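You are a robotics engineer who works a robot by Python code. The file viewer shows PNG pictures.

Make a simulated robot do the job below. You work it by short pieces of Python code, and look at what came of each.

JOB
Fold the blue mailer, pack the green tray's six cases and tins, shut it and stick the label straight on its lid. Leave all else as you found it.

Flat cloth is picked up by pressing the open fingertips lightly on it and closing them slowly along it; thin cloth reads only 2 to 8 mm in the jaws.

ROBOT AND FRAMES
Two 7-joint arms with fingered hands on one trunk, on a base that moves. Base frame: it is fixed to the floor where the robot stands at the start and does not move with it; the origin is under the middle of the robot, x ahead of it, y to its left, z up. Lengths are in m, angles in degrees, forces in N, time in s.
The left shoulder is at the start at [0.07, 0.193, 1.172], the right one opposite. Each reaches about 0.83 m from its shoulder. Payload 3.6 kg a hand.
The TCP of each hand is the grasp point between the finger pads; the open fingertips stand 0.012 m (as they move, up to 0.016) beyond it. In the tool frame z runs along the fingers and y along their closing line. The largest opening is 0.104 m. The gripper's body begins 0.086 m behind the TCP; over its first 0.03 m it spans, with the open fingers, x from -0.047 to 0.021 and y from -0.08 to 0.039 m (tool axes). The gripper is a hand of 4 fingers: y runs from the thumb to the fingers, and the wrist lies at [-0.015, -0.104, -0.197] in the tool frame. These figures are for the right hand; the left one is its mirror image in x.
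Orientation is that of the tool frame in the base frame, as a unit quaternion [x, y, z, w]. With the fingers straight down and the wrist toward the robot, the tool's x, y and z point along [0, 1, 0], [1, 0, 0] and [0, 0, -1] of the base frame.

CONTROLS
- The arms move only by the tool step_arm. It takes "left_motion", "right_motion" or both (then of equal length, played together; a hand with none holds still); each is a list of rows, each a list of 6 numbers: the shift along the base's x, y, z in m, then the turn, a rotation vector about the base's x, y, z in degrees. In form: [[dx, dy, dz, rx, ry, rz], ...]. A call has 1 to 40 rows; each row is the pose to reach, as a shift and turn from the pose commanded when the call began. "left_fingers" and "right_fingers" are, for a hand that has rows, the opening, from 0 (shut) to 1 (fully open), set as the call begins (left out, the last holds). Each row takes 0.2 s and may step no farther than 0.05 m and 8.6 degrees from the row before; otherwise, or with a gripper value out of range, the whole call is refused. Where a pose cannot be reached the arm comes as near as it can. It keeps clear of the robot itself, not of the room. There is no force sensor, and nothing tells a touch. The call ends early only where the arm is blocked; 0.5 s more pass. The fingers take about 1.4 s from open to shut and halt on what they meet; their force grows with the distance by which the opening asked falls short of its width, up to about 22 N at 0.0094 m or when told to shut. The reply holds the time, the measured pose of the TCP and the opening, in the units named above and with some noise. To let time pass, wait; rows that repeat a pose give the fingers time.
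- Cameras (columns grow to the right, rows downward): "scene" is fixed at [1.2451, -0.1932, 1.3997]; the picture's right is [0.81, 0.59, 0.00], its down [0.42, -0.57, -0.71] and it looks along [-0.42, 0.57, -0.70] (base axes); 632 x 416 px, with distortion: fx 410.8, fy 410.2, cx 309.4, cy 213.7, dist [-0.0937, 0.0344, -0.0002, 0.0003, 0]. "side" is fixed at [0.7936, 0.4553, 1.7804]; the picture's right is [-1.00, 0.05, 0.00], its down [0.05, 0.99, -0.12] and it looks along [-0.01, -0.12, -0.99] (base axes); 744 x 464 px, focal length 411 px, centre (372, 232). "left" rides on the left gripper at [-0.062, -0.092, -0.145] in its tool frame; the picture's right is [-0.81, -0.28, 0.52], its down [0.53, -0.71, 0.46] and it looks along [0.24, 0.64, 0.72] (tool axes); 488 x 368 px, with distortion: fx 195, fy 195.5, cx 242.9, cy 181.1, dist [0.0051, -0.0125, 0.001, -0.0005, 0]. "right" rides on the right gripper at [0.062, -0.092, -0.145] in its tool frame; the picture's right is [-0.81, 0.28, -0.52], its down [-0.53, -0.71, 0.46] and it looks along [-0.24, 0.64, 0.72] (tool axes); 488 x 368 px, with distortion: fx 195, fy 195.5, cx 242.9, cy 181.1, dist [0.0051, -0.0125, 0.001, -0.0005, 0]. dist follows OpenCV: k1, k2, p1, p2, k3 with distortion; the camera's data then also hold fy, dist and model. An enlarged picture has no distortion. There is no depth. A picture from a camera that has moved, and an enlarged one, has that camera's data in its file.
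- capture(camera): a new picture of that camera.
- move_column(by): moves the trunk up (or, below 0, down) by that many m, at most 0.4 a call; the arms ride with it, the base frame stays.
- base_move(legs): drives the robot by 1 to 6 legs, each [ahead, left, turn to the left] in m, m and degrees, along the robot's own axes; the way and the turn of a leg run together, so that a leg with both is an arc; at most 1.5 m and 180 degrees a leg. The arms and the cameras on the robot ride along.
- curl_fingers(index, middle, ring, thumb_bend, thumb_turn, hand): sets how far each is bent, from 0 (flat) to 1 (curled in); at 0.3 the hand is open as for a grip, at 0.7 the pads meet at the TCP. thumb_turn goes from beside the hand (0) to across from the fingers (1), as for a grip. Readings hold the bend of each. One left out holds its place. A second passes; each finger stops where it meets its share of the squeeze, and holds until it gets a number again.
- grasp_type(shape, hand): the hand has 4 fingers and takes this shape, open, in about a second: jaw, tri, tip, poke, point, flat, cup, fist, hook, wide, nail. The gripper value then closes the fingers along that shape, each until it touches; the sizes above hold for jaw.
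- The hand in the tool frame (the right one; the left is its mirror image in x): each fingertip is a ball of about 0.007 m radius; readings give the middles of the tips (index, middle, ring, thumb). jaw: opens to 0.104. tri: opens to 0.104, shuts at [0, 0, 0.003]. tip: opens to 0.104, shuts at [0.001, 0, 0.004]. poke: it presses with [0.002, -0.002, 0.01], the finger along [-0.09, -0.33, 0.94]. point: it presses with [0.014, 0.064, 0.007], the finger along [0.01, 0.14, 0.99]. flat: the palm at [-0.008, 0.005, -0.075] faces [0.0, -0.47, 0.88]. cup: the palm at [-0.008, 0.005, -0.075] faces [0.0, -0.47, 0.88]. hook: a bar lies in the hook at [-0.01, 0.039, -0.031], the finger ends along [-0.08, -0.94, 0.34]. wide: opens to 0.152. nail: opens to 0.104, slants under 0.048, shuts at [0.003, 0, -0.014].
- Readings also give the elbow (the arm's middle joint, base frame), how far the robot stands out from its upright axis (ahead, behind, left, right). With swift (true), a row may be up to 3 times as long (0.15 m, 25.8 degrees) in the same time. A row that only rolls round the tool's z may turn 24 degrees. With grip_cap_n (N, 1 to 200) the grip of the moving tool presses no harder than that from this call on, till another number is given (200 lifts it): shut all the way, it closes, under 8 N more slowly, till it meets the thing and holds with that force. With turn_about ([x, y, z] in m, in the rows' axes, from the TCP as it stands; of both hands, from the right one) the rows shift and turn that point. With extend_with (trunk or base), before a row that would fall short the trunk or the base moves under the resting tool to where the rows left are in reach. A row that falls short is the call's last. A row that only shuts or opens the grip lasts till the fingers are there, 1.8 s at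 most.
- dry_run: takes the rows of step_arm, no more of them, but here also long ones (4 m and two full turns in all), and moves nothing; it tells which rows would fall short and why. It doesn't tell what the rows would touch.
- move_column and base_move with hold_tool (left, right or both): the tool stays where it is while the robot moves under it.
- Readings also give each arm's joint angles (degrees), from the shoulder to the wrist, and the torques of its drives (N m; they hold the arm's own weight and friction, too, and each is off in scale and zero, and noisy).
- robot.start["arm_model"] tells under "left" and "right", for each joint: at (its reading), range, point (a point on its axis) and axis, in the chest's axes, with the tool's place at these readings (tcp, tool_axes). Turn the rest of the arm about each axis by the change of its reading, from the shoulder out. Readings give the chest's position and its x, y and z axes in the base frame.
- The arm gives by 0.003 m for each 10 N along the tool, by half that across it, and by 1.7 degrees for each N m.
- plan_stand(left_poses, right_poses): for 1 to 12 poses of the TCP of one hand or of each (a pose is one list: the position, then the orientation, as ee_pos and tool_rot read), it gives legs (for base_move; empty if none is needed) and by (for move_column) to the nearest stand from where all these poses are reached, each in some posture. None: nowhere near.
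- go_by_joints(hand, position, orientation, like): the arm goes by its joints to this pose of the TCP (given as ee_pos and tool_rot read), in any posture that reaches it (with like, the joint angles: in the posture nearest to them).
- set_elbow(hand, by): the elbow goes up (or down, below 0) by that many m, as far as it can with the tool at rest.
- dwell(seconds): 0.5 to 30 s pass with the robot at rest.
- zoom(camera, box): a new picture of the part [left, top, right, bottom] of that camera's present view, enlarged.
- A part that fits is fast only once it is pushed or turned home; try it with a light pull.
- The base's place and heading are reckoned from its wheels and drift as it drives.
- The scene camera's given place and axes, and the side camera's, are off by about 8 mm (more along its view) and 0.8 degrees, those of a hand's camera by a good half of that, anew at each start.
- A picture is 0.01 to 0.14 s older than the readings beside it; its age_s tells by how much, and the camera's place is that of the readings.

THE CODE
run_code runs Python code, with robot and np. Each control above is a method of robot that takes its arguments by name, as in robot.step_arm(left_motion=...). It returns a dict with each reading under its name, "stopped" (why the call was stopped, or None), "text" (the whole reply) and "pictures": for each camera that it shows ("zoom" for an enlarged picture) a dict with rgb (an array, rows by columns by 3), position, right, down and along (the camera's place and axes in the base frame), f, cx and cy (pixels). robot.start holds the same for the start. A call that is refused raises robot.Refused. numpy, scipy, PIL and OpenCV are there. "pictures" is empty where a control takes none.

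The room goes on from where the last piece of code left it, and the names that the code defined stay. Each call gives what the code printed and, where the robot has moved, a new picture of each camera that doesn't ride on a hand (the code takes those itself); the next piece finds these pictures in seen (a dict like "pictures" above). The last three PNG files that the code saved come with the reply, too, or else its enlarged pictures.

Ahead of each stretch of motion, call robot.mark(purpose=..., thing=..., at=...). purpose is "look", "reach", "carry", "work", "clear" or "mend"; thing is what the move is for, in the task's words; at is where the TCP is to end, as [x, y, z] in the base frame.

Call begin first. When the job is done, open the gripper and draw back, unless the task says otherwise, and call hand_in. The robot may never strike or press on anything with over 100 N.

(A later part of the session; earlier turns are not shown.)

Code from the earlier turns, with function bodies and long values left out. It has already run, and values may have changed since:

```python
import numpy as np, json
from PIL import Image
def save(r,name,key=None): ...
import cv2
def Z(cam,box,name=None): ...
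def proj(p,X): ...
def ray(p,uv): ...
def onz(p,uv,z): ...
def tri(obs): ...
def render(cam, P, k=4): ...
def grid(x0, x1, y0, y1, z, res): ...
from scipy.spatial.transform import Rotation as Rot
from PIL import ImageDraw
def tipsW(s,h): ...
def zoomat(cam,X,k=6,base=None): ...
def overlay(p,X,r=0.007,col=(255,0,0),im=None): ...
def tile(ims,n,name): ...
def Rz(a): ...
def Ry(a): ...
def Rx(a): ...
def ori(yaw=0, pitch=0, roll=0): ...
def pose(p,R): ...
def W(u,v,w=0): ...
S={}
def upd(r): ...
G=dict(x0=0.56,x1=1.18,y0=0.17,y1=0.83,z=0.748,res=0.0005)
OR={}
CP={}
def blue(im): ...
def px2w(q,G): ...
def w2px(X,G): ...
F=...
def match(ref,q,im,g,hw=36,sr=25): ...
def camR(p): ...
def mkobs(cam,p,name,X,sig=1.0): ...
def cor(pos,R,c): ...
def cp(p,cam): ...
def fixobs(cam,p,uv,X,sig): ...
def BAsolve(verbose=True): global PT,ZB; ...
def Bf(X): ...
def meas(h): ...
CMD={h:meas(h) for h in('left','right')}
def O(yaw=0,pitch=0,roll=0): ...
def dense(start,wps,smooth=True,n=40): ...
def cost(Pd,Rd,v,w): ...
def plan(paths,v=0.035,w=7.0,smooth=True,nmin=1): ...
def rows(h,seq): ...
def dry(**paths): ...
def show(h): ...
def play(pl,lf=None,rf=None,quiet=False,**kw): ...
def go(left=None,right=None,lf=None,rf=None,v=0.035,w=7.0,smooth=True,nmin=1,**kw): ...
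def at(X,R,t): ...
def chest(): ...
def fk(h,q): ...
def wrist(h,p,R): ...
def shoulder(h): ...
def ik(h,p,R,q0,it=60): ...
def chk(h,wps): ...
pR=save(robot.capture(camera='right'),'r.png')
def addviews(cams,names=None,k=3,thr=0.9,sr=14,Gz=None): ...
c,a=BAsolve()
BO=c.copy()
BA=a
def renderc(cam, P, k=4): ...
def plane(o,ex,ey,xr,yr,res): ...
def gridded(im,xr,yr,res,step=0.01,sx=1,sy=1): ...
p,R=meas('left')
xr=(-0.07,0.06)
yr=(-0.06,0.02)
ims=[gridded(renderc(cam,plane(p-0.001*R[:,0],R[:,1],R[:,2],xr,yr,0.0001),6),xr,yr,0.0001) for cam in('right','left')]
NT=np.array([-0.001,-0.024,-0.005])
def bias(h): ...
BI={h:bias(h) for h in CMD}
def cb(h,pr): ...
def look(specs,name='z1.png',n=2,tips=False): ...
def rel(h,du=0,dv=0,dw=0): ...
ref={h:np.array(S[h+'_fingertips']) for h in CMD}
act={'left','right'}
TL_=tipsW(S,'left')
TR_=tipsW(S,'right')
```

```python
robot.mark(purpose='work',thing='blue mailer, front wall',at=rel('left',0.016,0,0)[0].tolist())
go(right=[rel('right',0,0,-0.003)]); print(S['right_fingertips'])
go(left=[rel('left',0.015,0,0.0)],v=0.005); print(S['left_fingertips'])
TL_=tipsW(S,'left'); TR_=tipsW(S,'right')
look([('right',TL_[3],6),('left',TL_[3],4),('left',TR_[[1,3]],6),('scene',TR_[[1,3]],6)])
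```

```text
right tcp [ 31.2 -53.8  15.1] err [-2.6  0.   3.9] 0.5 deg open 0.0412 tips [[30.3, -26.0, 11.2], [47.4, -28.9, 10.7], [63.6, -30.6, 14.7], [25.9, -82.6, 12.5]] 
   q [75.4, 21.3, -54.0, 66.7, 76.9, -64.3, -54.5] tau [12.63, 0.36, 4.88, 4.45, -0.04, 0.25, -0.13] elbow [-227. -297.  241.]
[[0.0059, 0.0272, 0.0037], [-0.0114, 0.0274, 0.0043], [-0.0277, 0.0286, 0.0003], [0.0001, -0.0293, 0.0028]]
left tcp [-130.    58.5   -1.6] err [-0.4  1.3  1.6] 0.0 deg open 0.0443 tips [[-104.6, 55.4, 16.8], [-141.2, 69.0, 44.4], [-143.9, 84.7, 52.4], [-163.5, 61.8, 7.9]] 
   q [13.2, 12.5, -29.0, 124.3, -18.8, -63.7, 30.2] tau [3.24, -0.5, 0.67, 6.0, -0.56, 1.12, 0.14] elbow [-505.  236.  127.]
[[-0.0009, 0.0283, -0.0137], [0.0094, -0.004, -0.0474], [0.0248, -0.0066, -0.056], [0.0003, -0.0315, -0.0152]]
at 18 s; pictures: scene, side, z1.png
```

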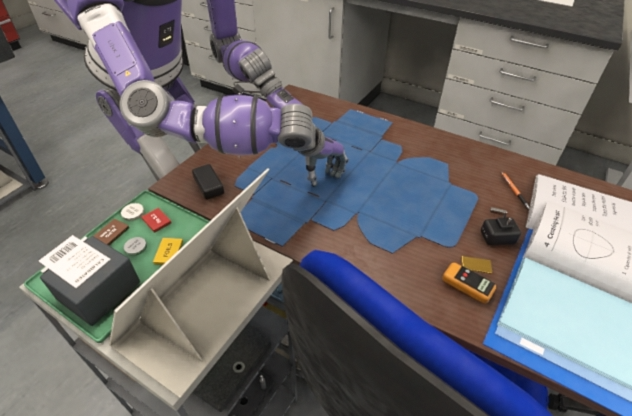

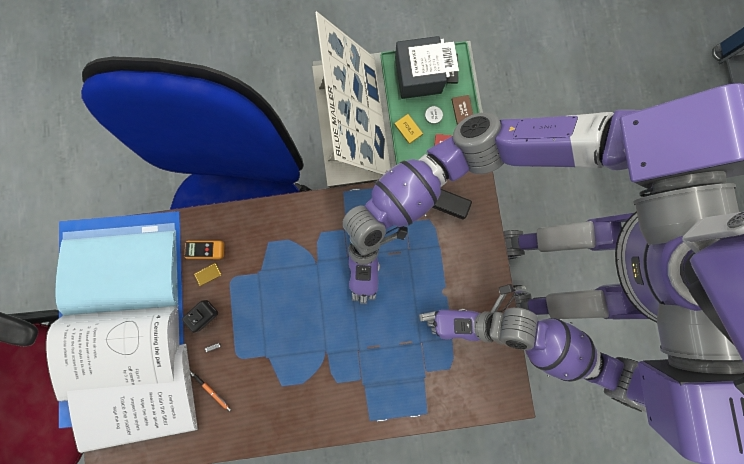

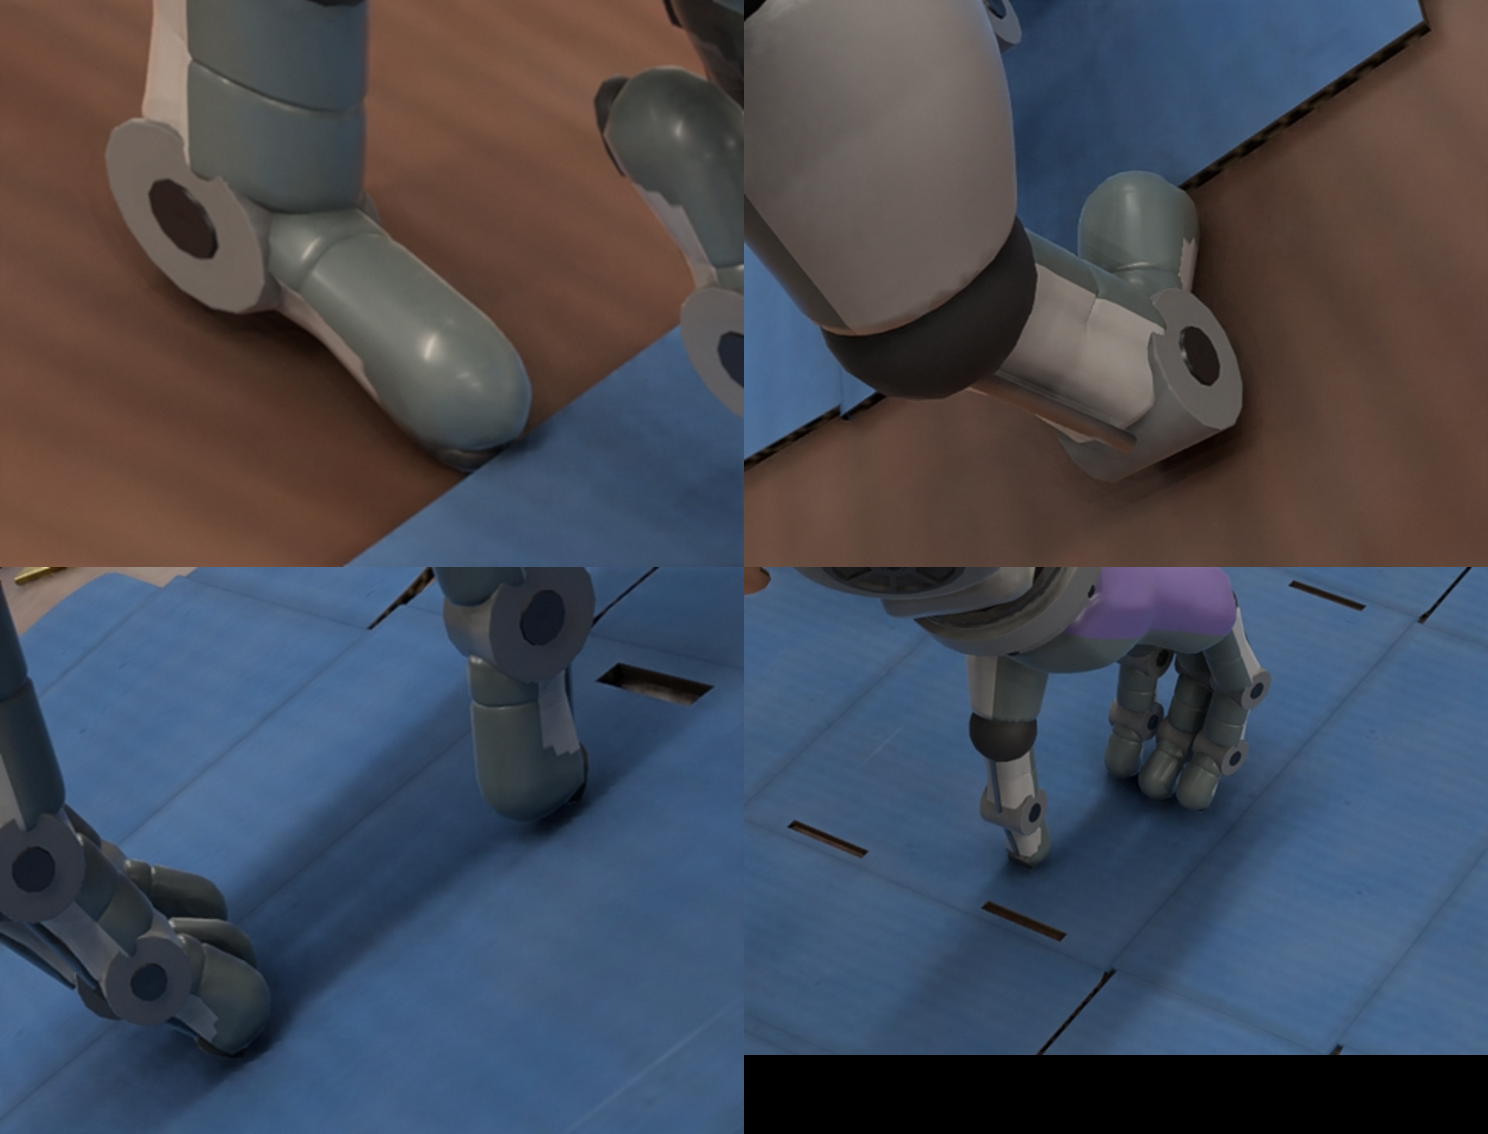

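```python
go(left=[rel('left',0.005,0,0.0)],v=0.0025); print(S['left_fingertips'])
TL_=tipsW(S,'left'); TR_=tipsW(S,'right')
look([('right',TL_[3],6),('left',TL_[3],4),('left',W(-0.157,-0.05,0),3),('scene',TR_[[1,3]],6)])
```

```text
left tcp [-126.2   58.5   -1.8] err [-1.6  1.2  1.4] 0.0 deg open 0.0436 tips [[-100.8, 55.3, 16.6], [-137.4, 68.9, 44.2], [-140.1, 84.6, 52.2], [-157.8, 59.4, 7.9]] 
   q [13.8, 12.2, -28.9, 123.6, -18.5, -63.7, 30.0] tau [4.18, -0.83, 0.68, 6.27, -0.45, 1.24, 0.11] elbow [-501.  238.  128.]
[[-0.0009, 0.0283, -0.0137], [0.0094, -0.004, -0.0474], [0.0248, -0.0066, -0.056], [-0.0018, -0.0294, -0.015]]
at 19 s; pictures: scene, side, z1.png
```

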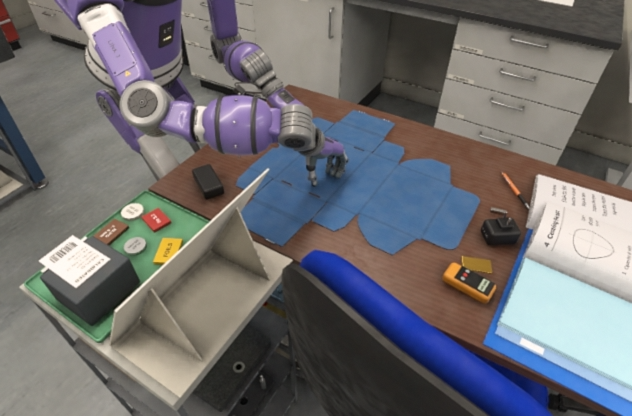

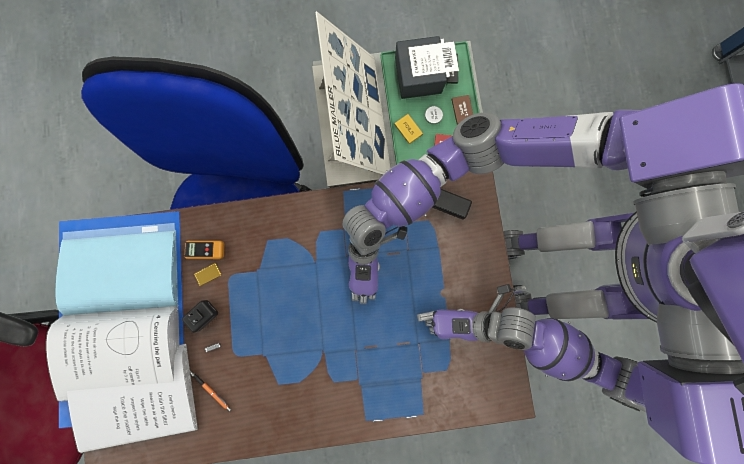

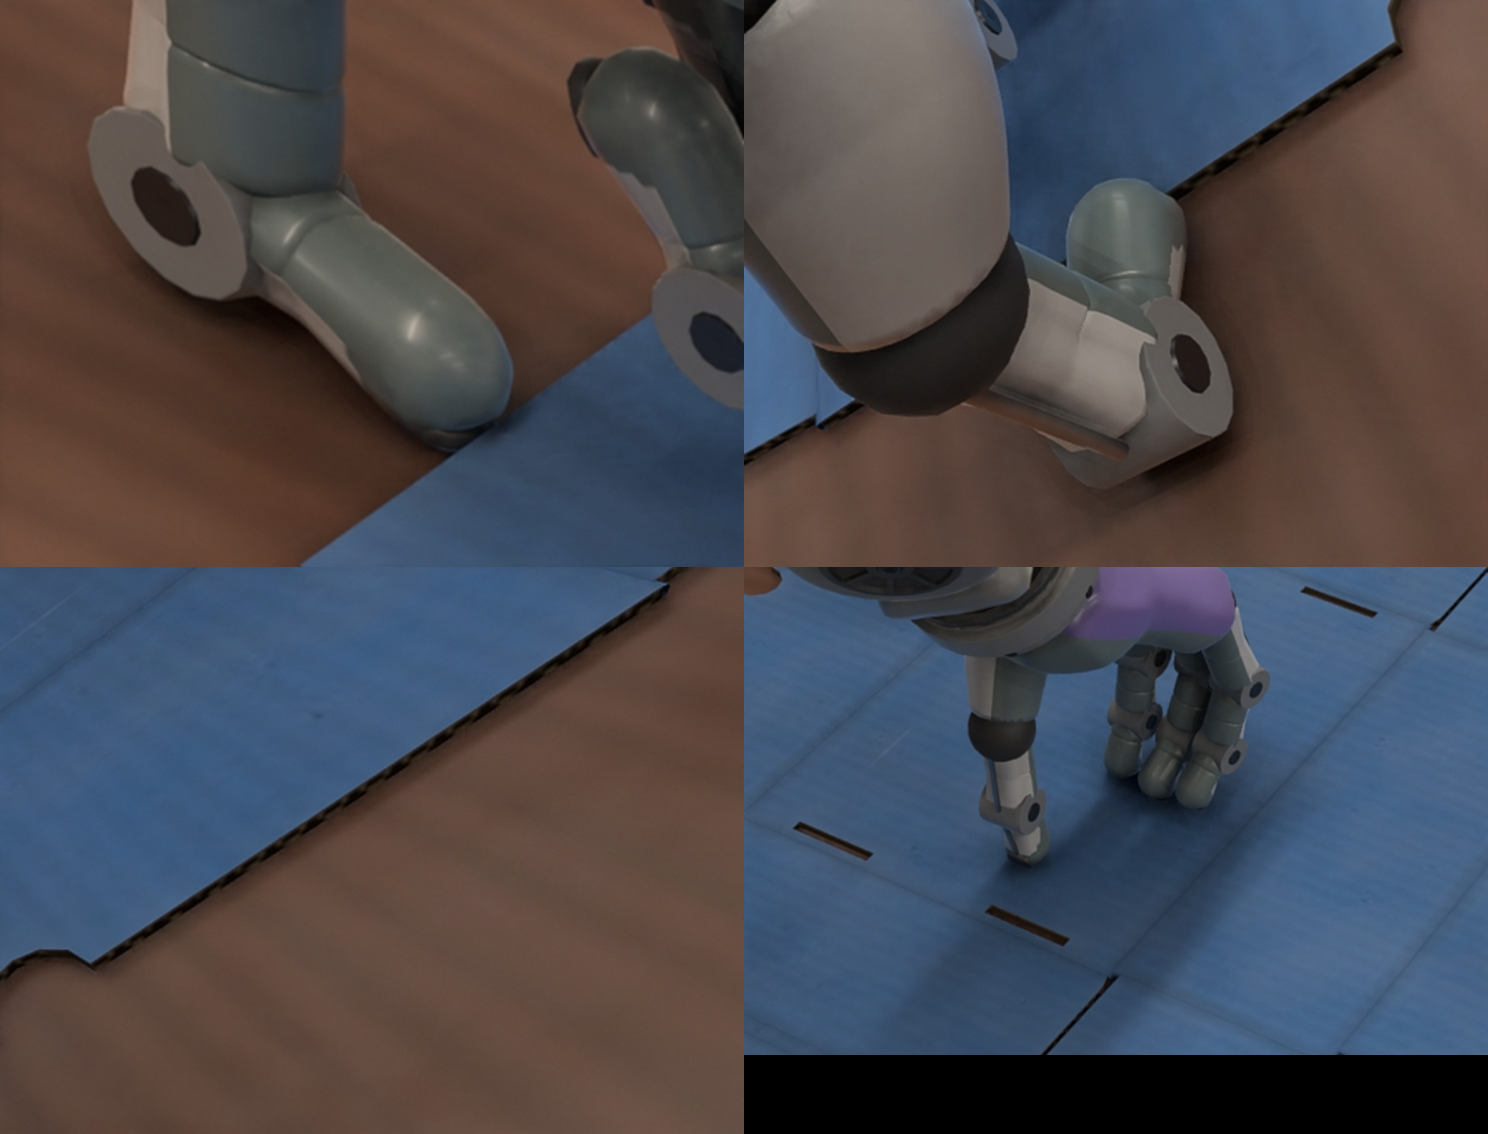

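```python
go(right=[rel('right',0,0,-0.003)])
go(left=[rel('left',0.001,0,0.004),rel('left',0.003,0,0.012)],v=0.003); print(S['left_fingertips'])
TL_=tipsW(S,'left'); TR_=tipsW(S,'right')
look([('right',TL_[3],6),('left',TL_[3],4),('left',W(-0.157,-0.05,0),3),('scene',TR_[[1,3]],6)])
```

```text
right tcp [ 32.4 -52.7  15.4] err [-1.4  1.1  7.2] 0.3 deg open 0.0417 tips [[31.5, -24.0, 11.7], [48.4, -26.9, 11.2], [64.8, -29.4, 15.3], [26.4, -82.7, 12.6]] 
   q [75.4, 21.0, -53.9, 66.2, 77.2, -64.1, -54.9] tau [10.4, 1.02, 3.09, 3.31, -0.7, -0.05, -0.16] elbow [-226. -292.  240.]
left tcp [-121.6   58.8    9.5] err [-0.1  1.6  0.7] 0.3 deg open 0.0432 tips [[-96.4, 55.8, 28.0], [-133.1, 69.5, 55.4], [-135.8, 85.2, 63.4], [-153.2, 59.8, 19.3]] 
   q [14.8, 12.1, -28.7, 125.2, -17.6, -65.7, 29.1] tau [3.56, -0.11, 0.41, 7.33, -0.29, 0.69, 0.04] elbow [-498.  237.  128.]
[[-0.0009, 0.0283, -0.0137], [0.0094, -0.004, -0.0474], [0.0248, -0.0066, -0.056], [-0.0019, -0.0293, -0.0152]]
at 20 s; pictures: scene, side, z1.png
```

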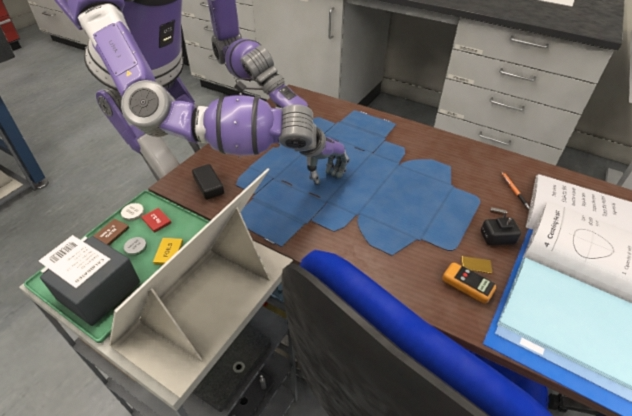

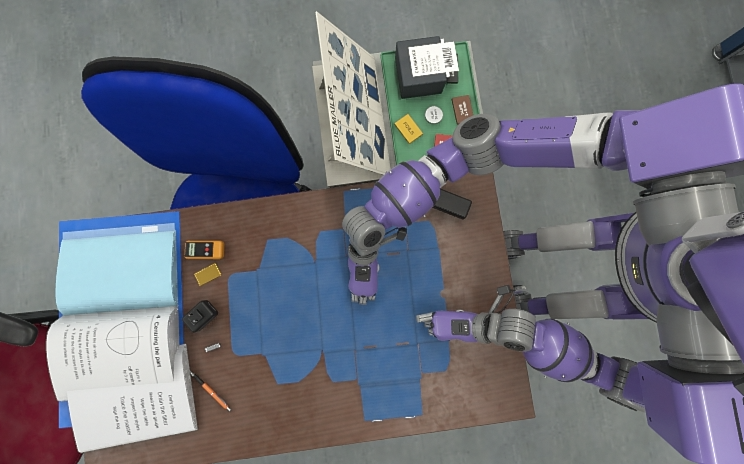

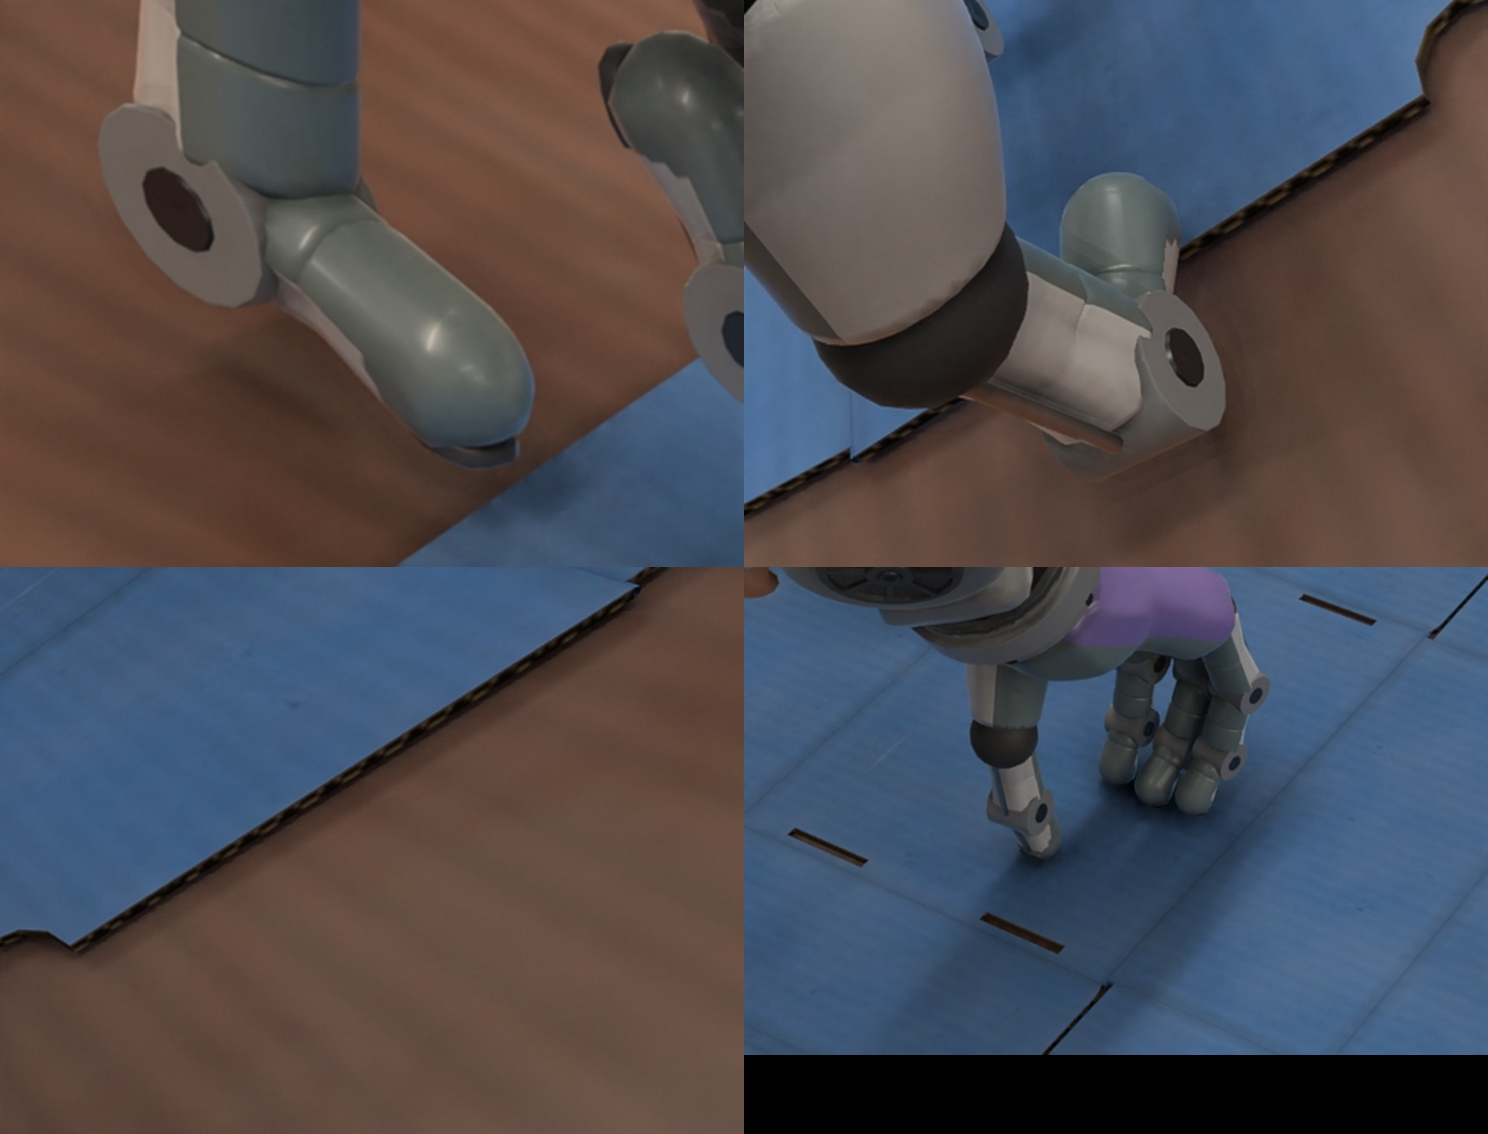

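```python
look([('left',W(-0.152,0.025,0),6),('left',W(-0.152,-0.115,0),6),('left',W(-0.152,0.13,0),6),('left',W(-0.07,-0.23,0),6)])
look([('scene',W(0.37,0,0),6),('scene',W(0.2,-0.17,0),6),('scene',W(0.06,-0.25,0),6),('right',W(-0.15,0.0,0),5)],'z2.png')
```

```text
at 20 s; pictures: z1.png, z2.png
```

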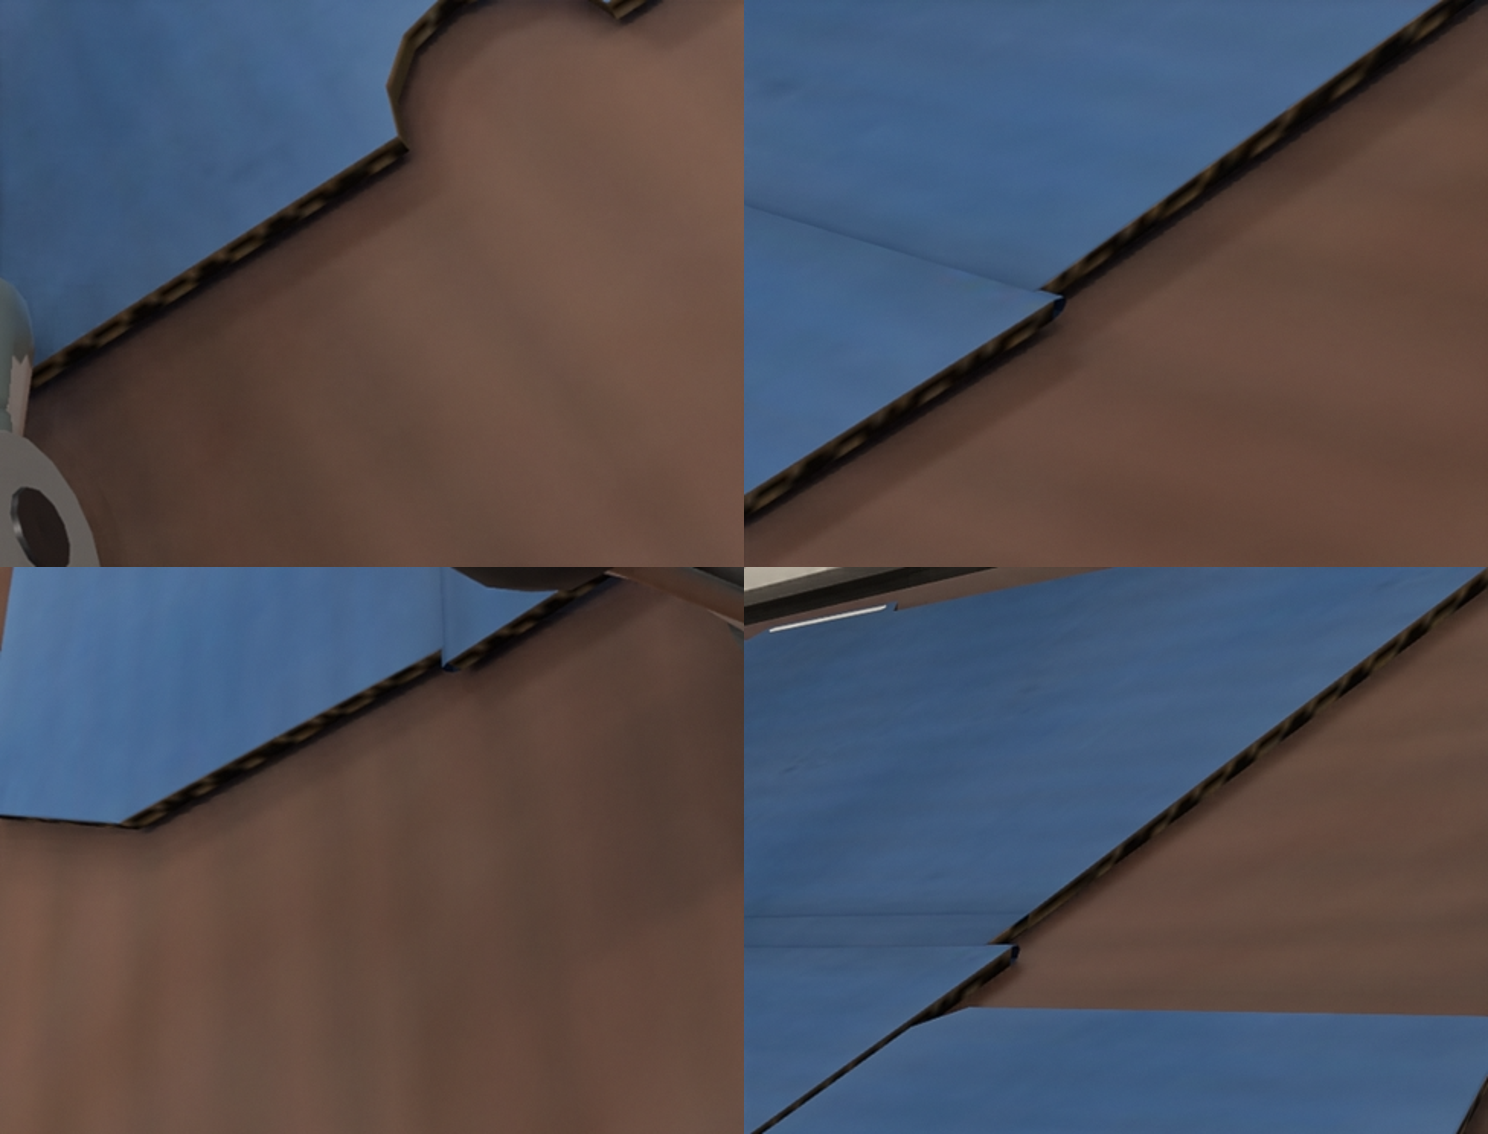

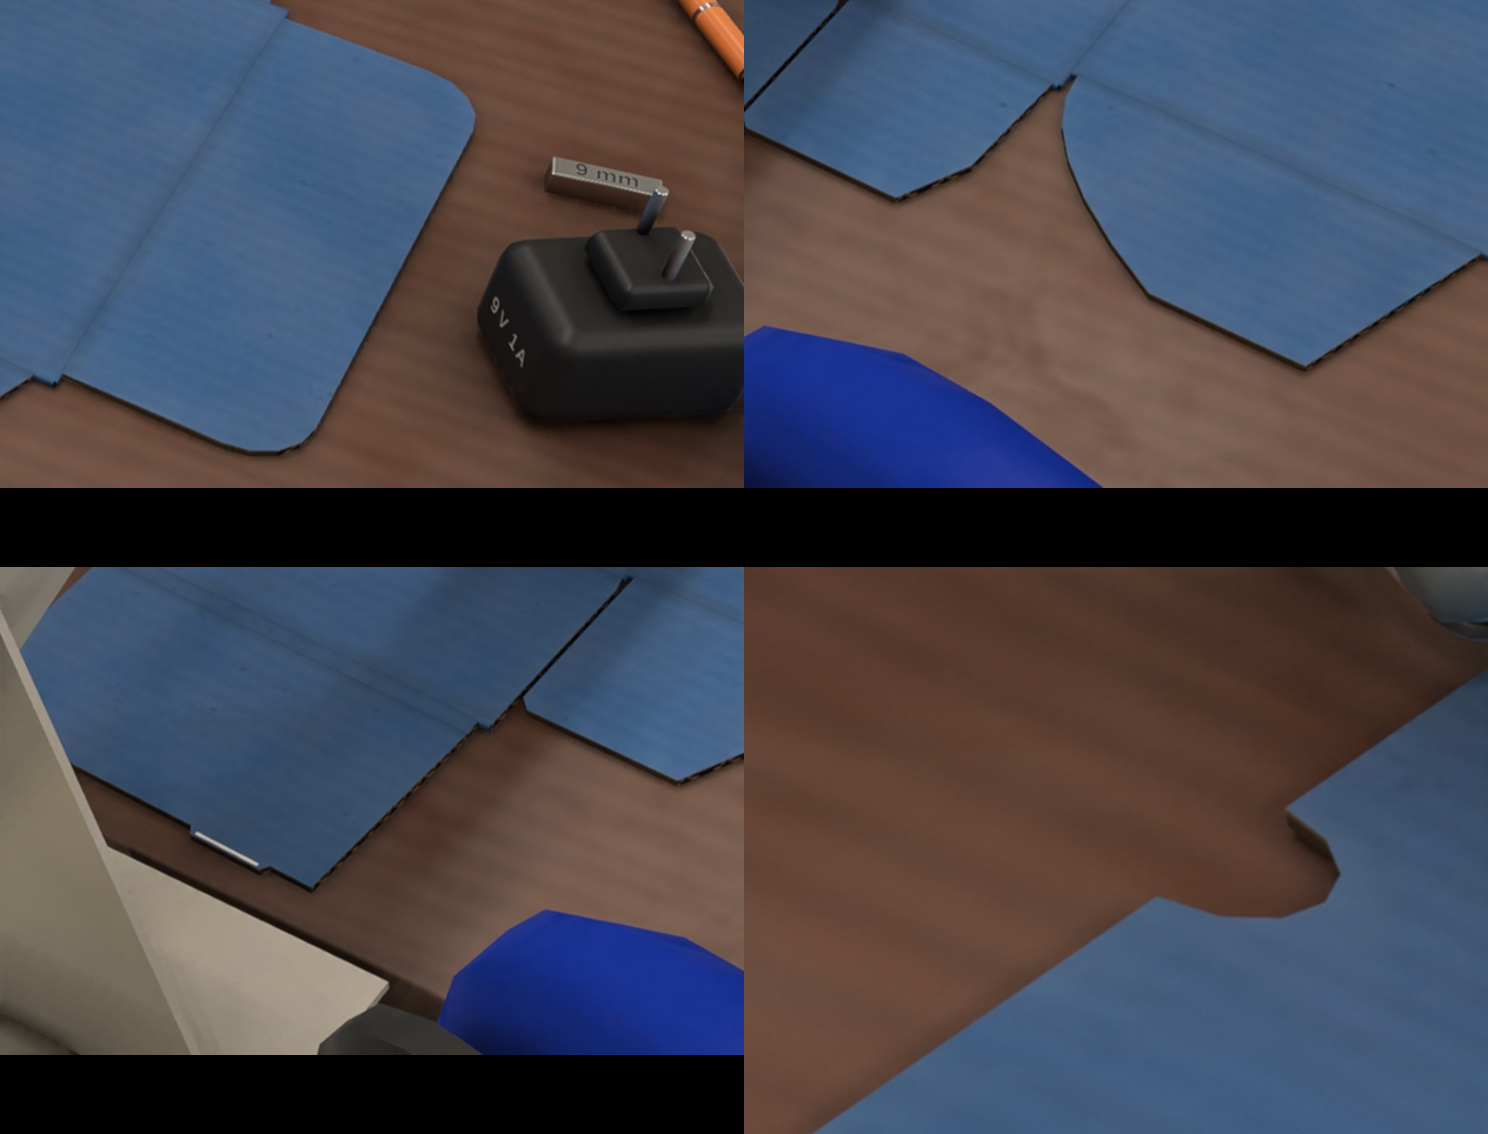

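```python
def fromOR(Pw):
    pc=cp(CP['side'],'side'); p=CP['side']; d=(Pw-pc['position'])@camR(pc)@camR(p).T
    X=p['position']+d*((G['z']-p['position'][2])/d[...,2:3])
    return cv2.remap(OR['side'],((G['y1']-X[...,1])/G['res']).astype(np.float32),((G['x1']-X[...,0])/G['res']).astype(np.float32),cv2.INTER_CUBIC)
eU=lambda:Rz(BA)[:,0]; eV=lambda:Rz(BA)[:,1]; eW=np.array([0,0,1.])
xr=(-0.3,0.02); yr=(-0.17,0.17)
gridded(fromOR(plane(BO,-eV(),-eU(),xr,yr,0.00025)),xr,yr,0.00025,sx=-1,sy=-1).save('z1.png')
xr=(-0.2,0.2); yr=(-0.4,-0.13)
gridded(fromOR(plane(BO,-eV(),-eU(),xr,yr,0.0003)),xr,yr,0.0003,sx=-1,sy=-1).save('z2.png')
from scipy.signal import find_peaks
from scipy.ndimage import gaussian_filter1d as gf
def prof(Pw,ax,t):
    g=fromOR(Pw).astype(float)[...,2].mean(ax); g=gf(g,12)-gf(g,2); i,_=find_peaks(g,height=2.0); return [(round(t[k]*1000,1),round(g[k],1)) for k in i]
t=np.arange(-0.3,0.3,0.00025)
print('side creases',prof(plane(BO,eV(),eU(),(-0.3,0.3),(0.058,0.068),0.00025),0,t))
print('back ear',prof(plane(BO,eV(),eU(),(-0.3,0.3),(0.09,0.13),0.00025),0,t))
print('front ear',prof(plane(BO,eV(),eU(),(-0.3,0.3),(-0.13,-0.09),0.00025),0,t))
print('dust',prof(plane(BO,eV(),eU(),(-0.3,0.3),(0.225,0.27),0.00025),0,t))
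t=np.arange(-0.2,0.4,0.00025)
print('along',prof(plane(BO,eV(),eU(),(0.07,0.095),(-0.2,0.4),0.00025),1,t))
```

```text
side creases [(np.float64(-297.3), np.float64(9.4)), (np.float64(-285.5), np.float64(22.2)), (np.float64(-205.8), np.float64(7.5)), (np.float64(-198.8), np.float64(3.8)), (np.float64(-186.0), np.float64(2.5)), (np.float64(-155.8), np.float64(2.3)), (np.float64(-118.0), np.float64(8.3)), (np.float64(-104.0), np.float64(3.3)), (np.float64(-88.5), np.float64(2.0)), (np.float64(-49.0), np.float64(2.1)), (np.float64(-4.3), np.float64(2.4)), (np.float64(19.0), np.float64(2.1)), (np.float64(118.0), np.float64(7.3)), (np.float64(165.0), np.float64(2.3)), (np.float64(188.2), np.float64(2.9)), (np.float64(196.0), np.float64(2.2)), (np.float64(199.0), np.float64(4.0)), (np.float64(205.5), np.float64(6.0)), (np.float64(237.2), np.float64(2.6)), (np.float64(252.5), np.float64(2.1)), (np.float64(275.5), np.float64(2.0)), (np.float64(285.7), np.float64(19.3))]
back ear [(np.float64(-296.8), np.float64(14.2)), (np.float64(-188.0), np.float64(26.0)), (np.float64(-114.3), np.float64(4.5)), (np.float64(-111.3), np.float64(5.2)), (np.float64(95.2), np.float64(2.0)), (np.float64(115.0), np.float64(6.4)), (np.float64(188.2), np.float64(25.3))]
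front ear [(np.float64(-253.0), np.float64(2.6)), (np.float64(-211.5), np.float64(2.2)), (np.float64(-188.0), np.float64(15.5)), (np.float64(-114.8), np.float64(7.4)), (np.float64(-32.8), np.float64(8.7)), (np.float64(-6.0), np.float64(10.3)), (np.float64(-1.8), np.float64(6.9)), (np.float64(8.0), np.float64(3.2)), (np.float64(13.2), np.float64(7.6)), (np.float64(19.0), np.float64(5.5)), (np.float64(22.7), np.float64(4.6)), (np.float64(29.0), np.float64(4.6)), (np.float64(34.0), np.float64(2.7)), (np.float64(41.7), np.float64(11.2)), (np.float64(61.0), np.float64(4.2)), (np.float64(65.0), np.float64(4.0)), (np.float64(114.5), np.float64(7.0)), (np.float64(188.5), np.float64(12.5)), (np.float64(265.5), np.float64(2.3))]
dust [(np.float64(-295.0), np.float64(5.0)), (np.float64(-179.5), np.float64(29.3)), (np.float64(-124.0), np.float64(2.2)), (np.float64(-106.8), np.float64(6.7)), (np.float64(-55.8), np.float64(2.1)), (np.float64(104.7), np.float64(3.1)), (np.float64(106.7), np.float64(6.8)), (np.float64(180.0), np.float64(28.7))]
along [(np.float64(-158.5), np.float64(8.6)), (np.float64(-75.7), np.float64(6.5)), (np.float64(76.5), np.float64(8.8)), (np.float64(79.0), np.float64(2.4)), (np.float64(157.5), np.float64(8.0)), (np.float64(306.8), np.float64(6.8)), (np.float64(382.5), np.float64(19.9))]
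at 20 s; pictures: z1.png, z2.png
```

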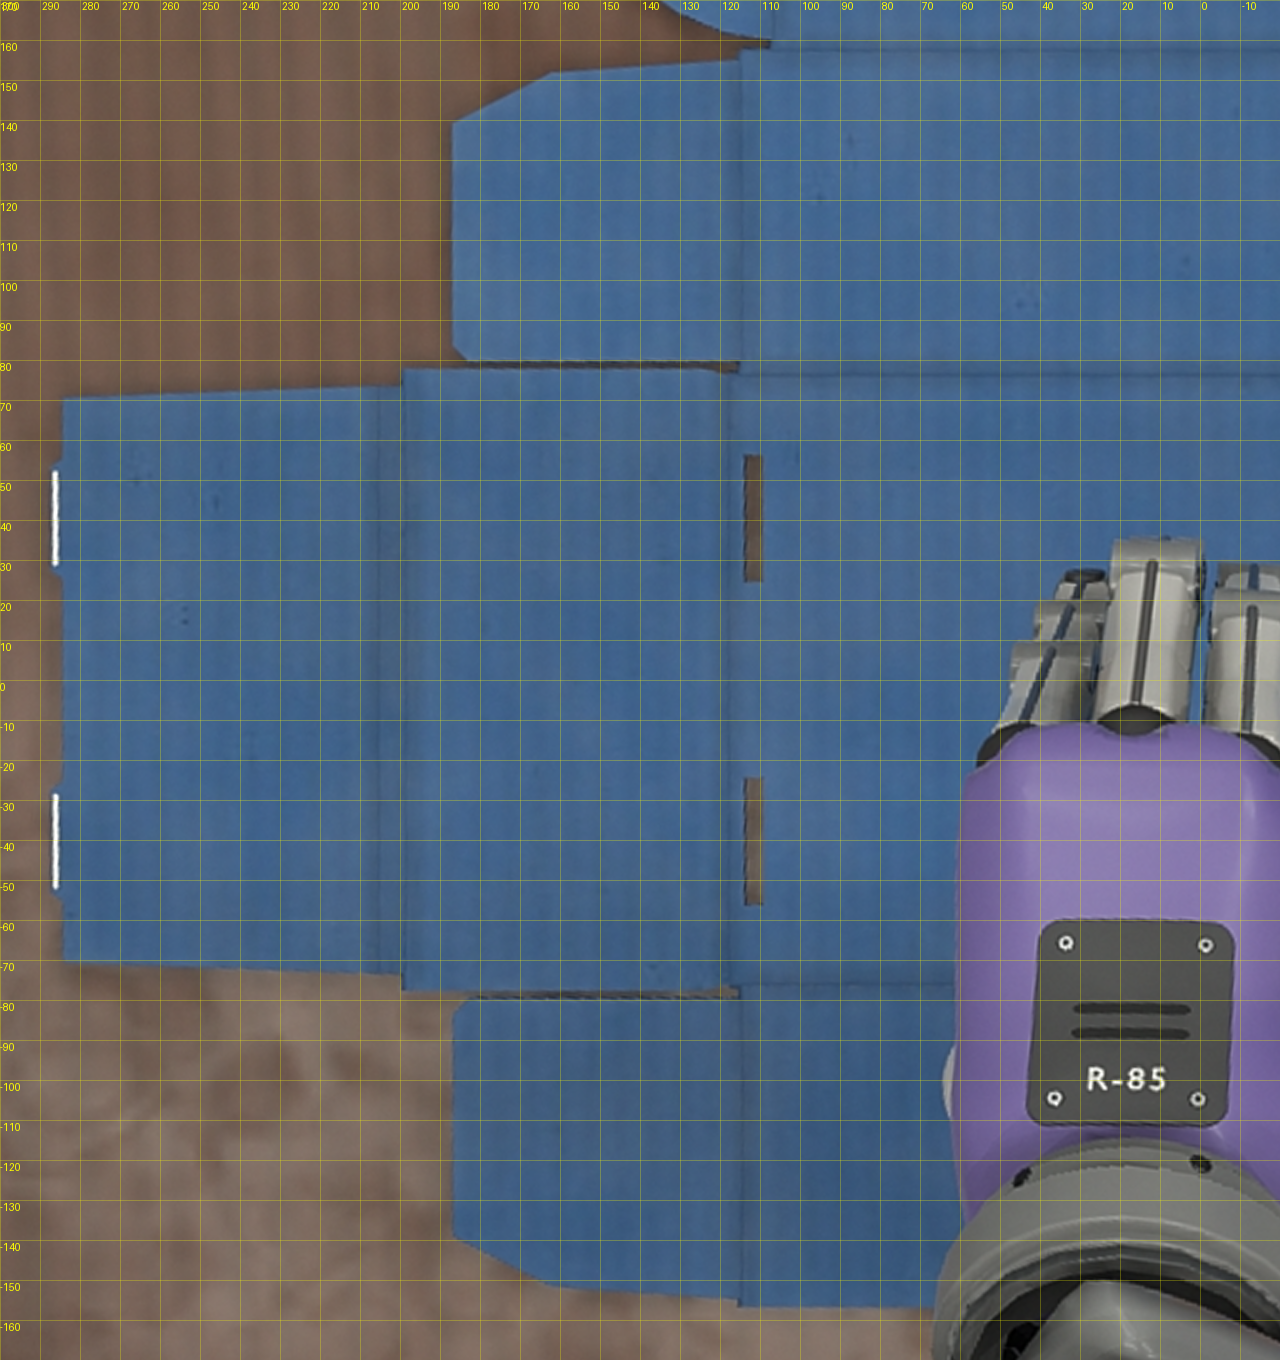

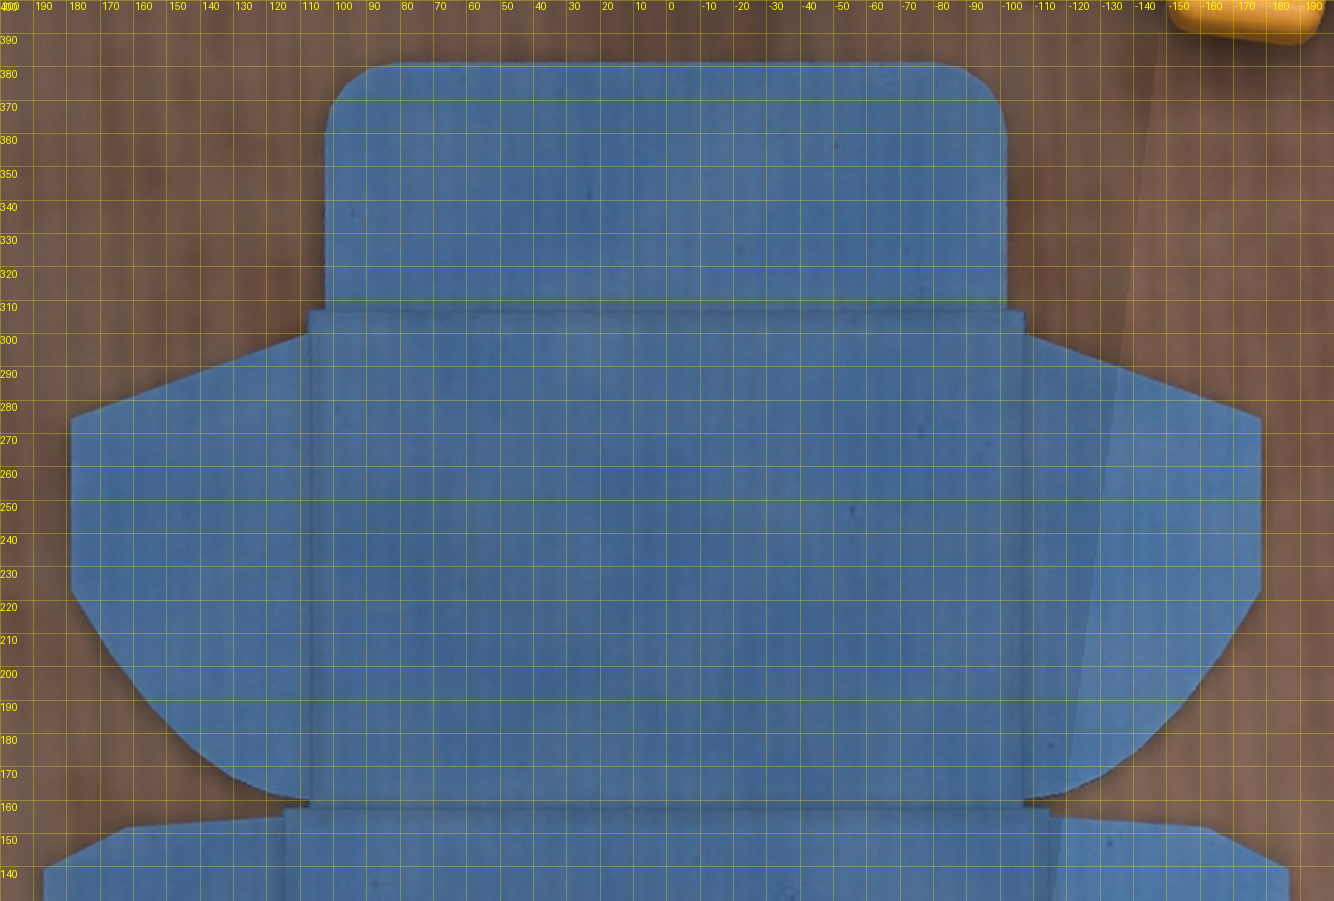

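```python
A_,B_=76.2,118.0
def mir(pl): return [(u,-v) for u,v in pl]
ear=lambda su,sv:[(su*(A_+h),sv*v) for v,h in[(114.8,3.5),(183,3.5),(186.8,7.5),(186.8,63),(162,75.5),(114.8,78.8)]]
dust=[(160,106.8),(162,120),(167,130),(176,142),(188,155),(204,167),(223,178.5),(274.5,178.5),(299.5,106.8)]
tk=[(306.8,102),(359,102),(368,100.5),(375,96),(379.5,89),(381.3,80)]
inn=[(73.3,205.6),(70.3,284.3),(55,284.3),(52,287.3),(29,287.3),(26,284.3)]; inn=inn+[(-u,v) for u,v in inn[::-1]]
PAN={'base':(None,None,None,[(A_,B_),(A_,-B_),(-A_,-B_),(-A_,B_)]),
'F':('base',(-A_,0),(0,1),[(-A_,114.8),(-157,114.8),(-157,10),(-150,7),(-147,0),(-150,-7),(-157,-10),(-157,-114.8),(-A_,-114.8)]),
'B':('base',(A_,0),(0,-1),[(A_,114.8),(157.5,114.8),(157.5,-114.8),(A_,-114.8)]),
'lid':('B',(157.5,0),(0,-1),[(157.5,106.8),(306.8,106.8),(306.8,-106.8),(157.5,-106.8)]),
'T':('lid',(306.8,0),(0,-1),tk+mir(tk)[::-1])}
for n,s in(('L',1),('R',-1)):
    m=(lambda x:x) if s>0 else mir
    PAN['eF'+n]=('F',(0,s*114.8),(s,0),ear(-1,s)); PAN['eB'+n]=('B',(0,s*114.8),(s,0),ear(1,s))
    PAN['d'+n]=('lid',(0,s*106.8),(s,0),m(dust))
    PAN['o'+n]=('base',(0,s*B_),(s,0),m([(77.5,118),(77.5,199),(-77.5,199),(-77.5,118)]))
    PAN['s'+n]=('o'+n,(0,s*199),(s,0),m([(73.5,199),(73.3,205.6),(-73.3,205.6),(-73.5,199)]))
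    PAN['i'+n]=('s'+n,(0,s*205.6),(s,0),m(inn))
ANG={n:0.0 for n in PAN}
def ptf(n,ang=None):
    ang=ang or ANG; par,o,ax,_=PAN[n]
    if par is None: return np.eye(3),np.zeros(3)
    R,t=ptf(par,ang); o=np.array([o[0],o[1],-1.1])/1000; Ri=Rot.from_rotvec(np.radians(ang[n])*np.array([ax[0],ax[1],0.])).as_matrix()
    return R@Ri,t+R@(o-Ri@o)
def PB(n,u,v,w=0,ang=None,**kw):
    R,t=ptf(n,{**(ang or ANG),**kw}); return R@np.array([u,v,w])/1000+t
def PW(n,u,v,w=0,ang=None,**kw): return W(*PB(n,u,v,w,ang,**kw))
def wire(p,im,ang=None,col=(255,255,0,200),names=None):
    d=ImageDraw.Draw(im,'RGBA'); sc=im.size[0]/p['rgb'].shape[1]
    pls=[[PW(n,u,v,-1.1 if n!='base' else 0,ang) for u,v in PAN[n][3]] for n in (names or PAN)]
    pls+=[[W(su*u/1000,sv*v/1000) for u,v in[(25,109.5),(56,109.5),(56,114),(25,114)]] for su in(1,-1) for sv in(1,-1)]
    for pl in pls:
        for a,b in zip(pl,pl[1:]+pl[:1]):
            X=np.linspace(a,b,8); X=X[(X-p['position'])@p['along']>0.03]
            if len(X)>1:
                uv=proj(p,X)*sc
                if np.abs(uv).max()<6000: d.line([tuple(x) for x in uv],fill=col)
    return im
def look(specs,name='z1.png',n=2,tips=False,model=False,wd=744):
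    ims=[]; global LP; LP=[]
    for cam,X,k in specs:
        p=cp(zoomat(cam,X,k) if k>1 else robot.capture(camera=cam)['pictures'][cam],cam); im=Image.fromarray(p['rgb'])
        if tips: im=overlay(p,np.vstack([tipsW(S,'left'),tipsW(S,'right')]),im=im)
        im=im.resize((wd,int(wd*im.size[1]/im.size[0])),Image.BICUBIC)
        if model: wire(p,im)
        ims.append(im); LP.append(p)
    tile(ims,n,name); global LT; LT=(n,wd,max(i.size[1] for i in ims))
def lk(x,y):
    n,wd,h=LT; i=int(y//h)*n+int(x//wd); p=LP[i]; s=p['rgb'].shape[1]/wd
    return p,((x%wd)*s,(y%h)*s)
def triB(*xy):
    X,e=tri([lk(*q) for q in xy]); return (Bf(X)*1000).round(1),np.round(np.array(e)*1000,1)
def onB(q,w=0): return (Bf(onz(*lk(*q),BO[2]+w/1000))*1000).round(1)
BO0,BA0=BO.copy(),BA
REFB=blue(fromOR(plane(BO,-eV(),-eU(),(-0.33,0.33),(-0.42,0.2),0.0005)))
FB={n:Bf(PT[n])[:2] for n in PT}
def locate(names,cam='side',k=4,sr=25,thr=0.88):
    global BO,BA
    Pw=plane(BO,-eV(),-eU(),(-0.33,0.33),(-0.42,0.2),0.0005)
    im=renderc(cam,Pw,k); b=blue(im); a=[];c=[]
    for n in names:
        q=np.round([(0.33-FB[n][1])/0.0005,(0.42-FB[n][0])/0.0005]); m,s=match(REFB,q,b,q,sr=sr)
        if m is not None and s>thr: a.append([0.42-q[1]*0.0005,0.33-q[0]*0.0005]); c.append([0.42-m[1]*0.0005,0.33-m[0]*0.0005])
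    a=np.array(a); c=np.array(c); a0=a-a.mean(0); c0=c-c.mean(0)
    th=np.arctan2((a0[:,0]*c0[:,1]-a0[:,1]*c0[:,0]).sum(),(a0*c0).sum()); R2=Rz(np.degrees(th))[:2,:2]; t=c.mean(0)-R2@a.mean(0)
    print(len(a),'pts shift',(t*1000).round(1),'turn %.2f'%np.degrees(th),'res',(np.abs(a@R2.T+t-c).max()*1000).round(1))
    BO=W(t[0],t[1]); BA=BA+np.degrees(th); return im
im=locate([n for n in F if not n.startswith('earF')],sr=24)
print(BO,BA)
look([('left',W(-0.152,0.025,0),3),('right',W(-0.152,0.0,0),3),('side',W(0,0.05,0),2),('scene',W(0,0,0),2.5)],model=True)
```

```text
18 pts shift [ 6.3 -0.1] turn -1.38 res 1.1
[0.7863 0.5121 0.74  ] 2.7608575938294395
at 20 s; pictures: z1.png
```

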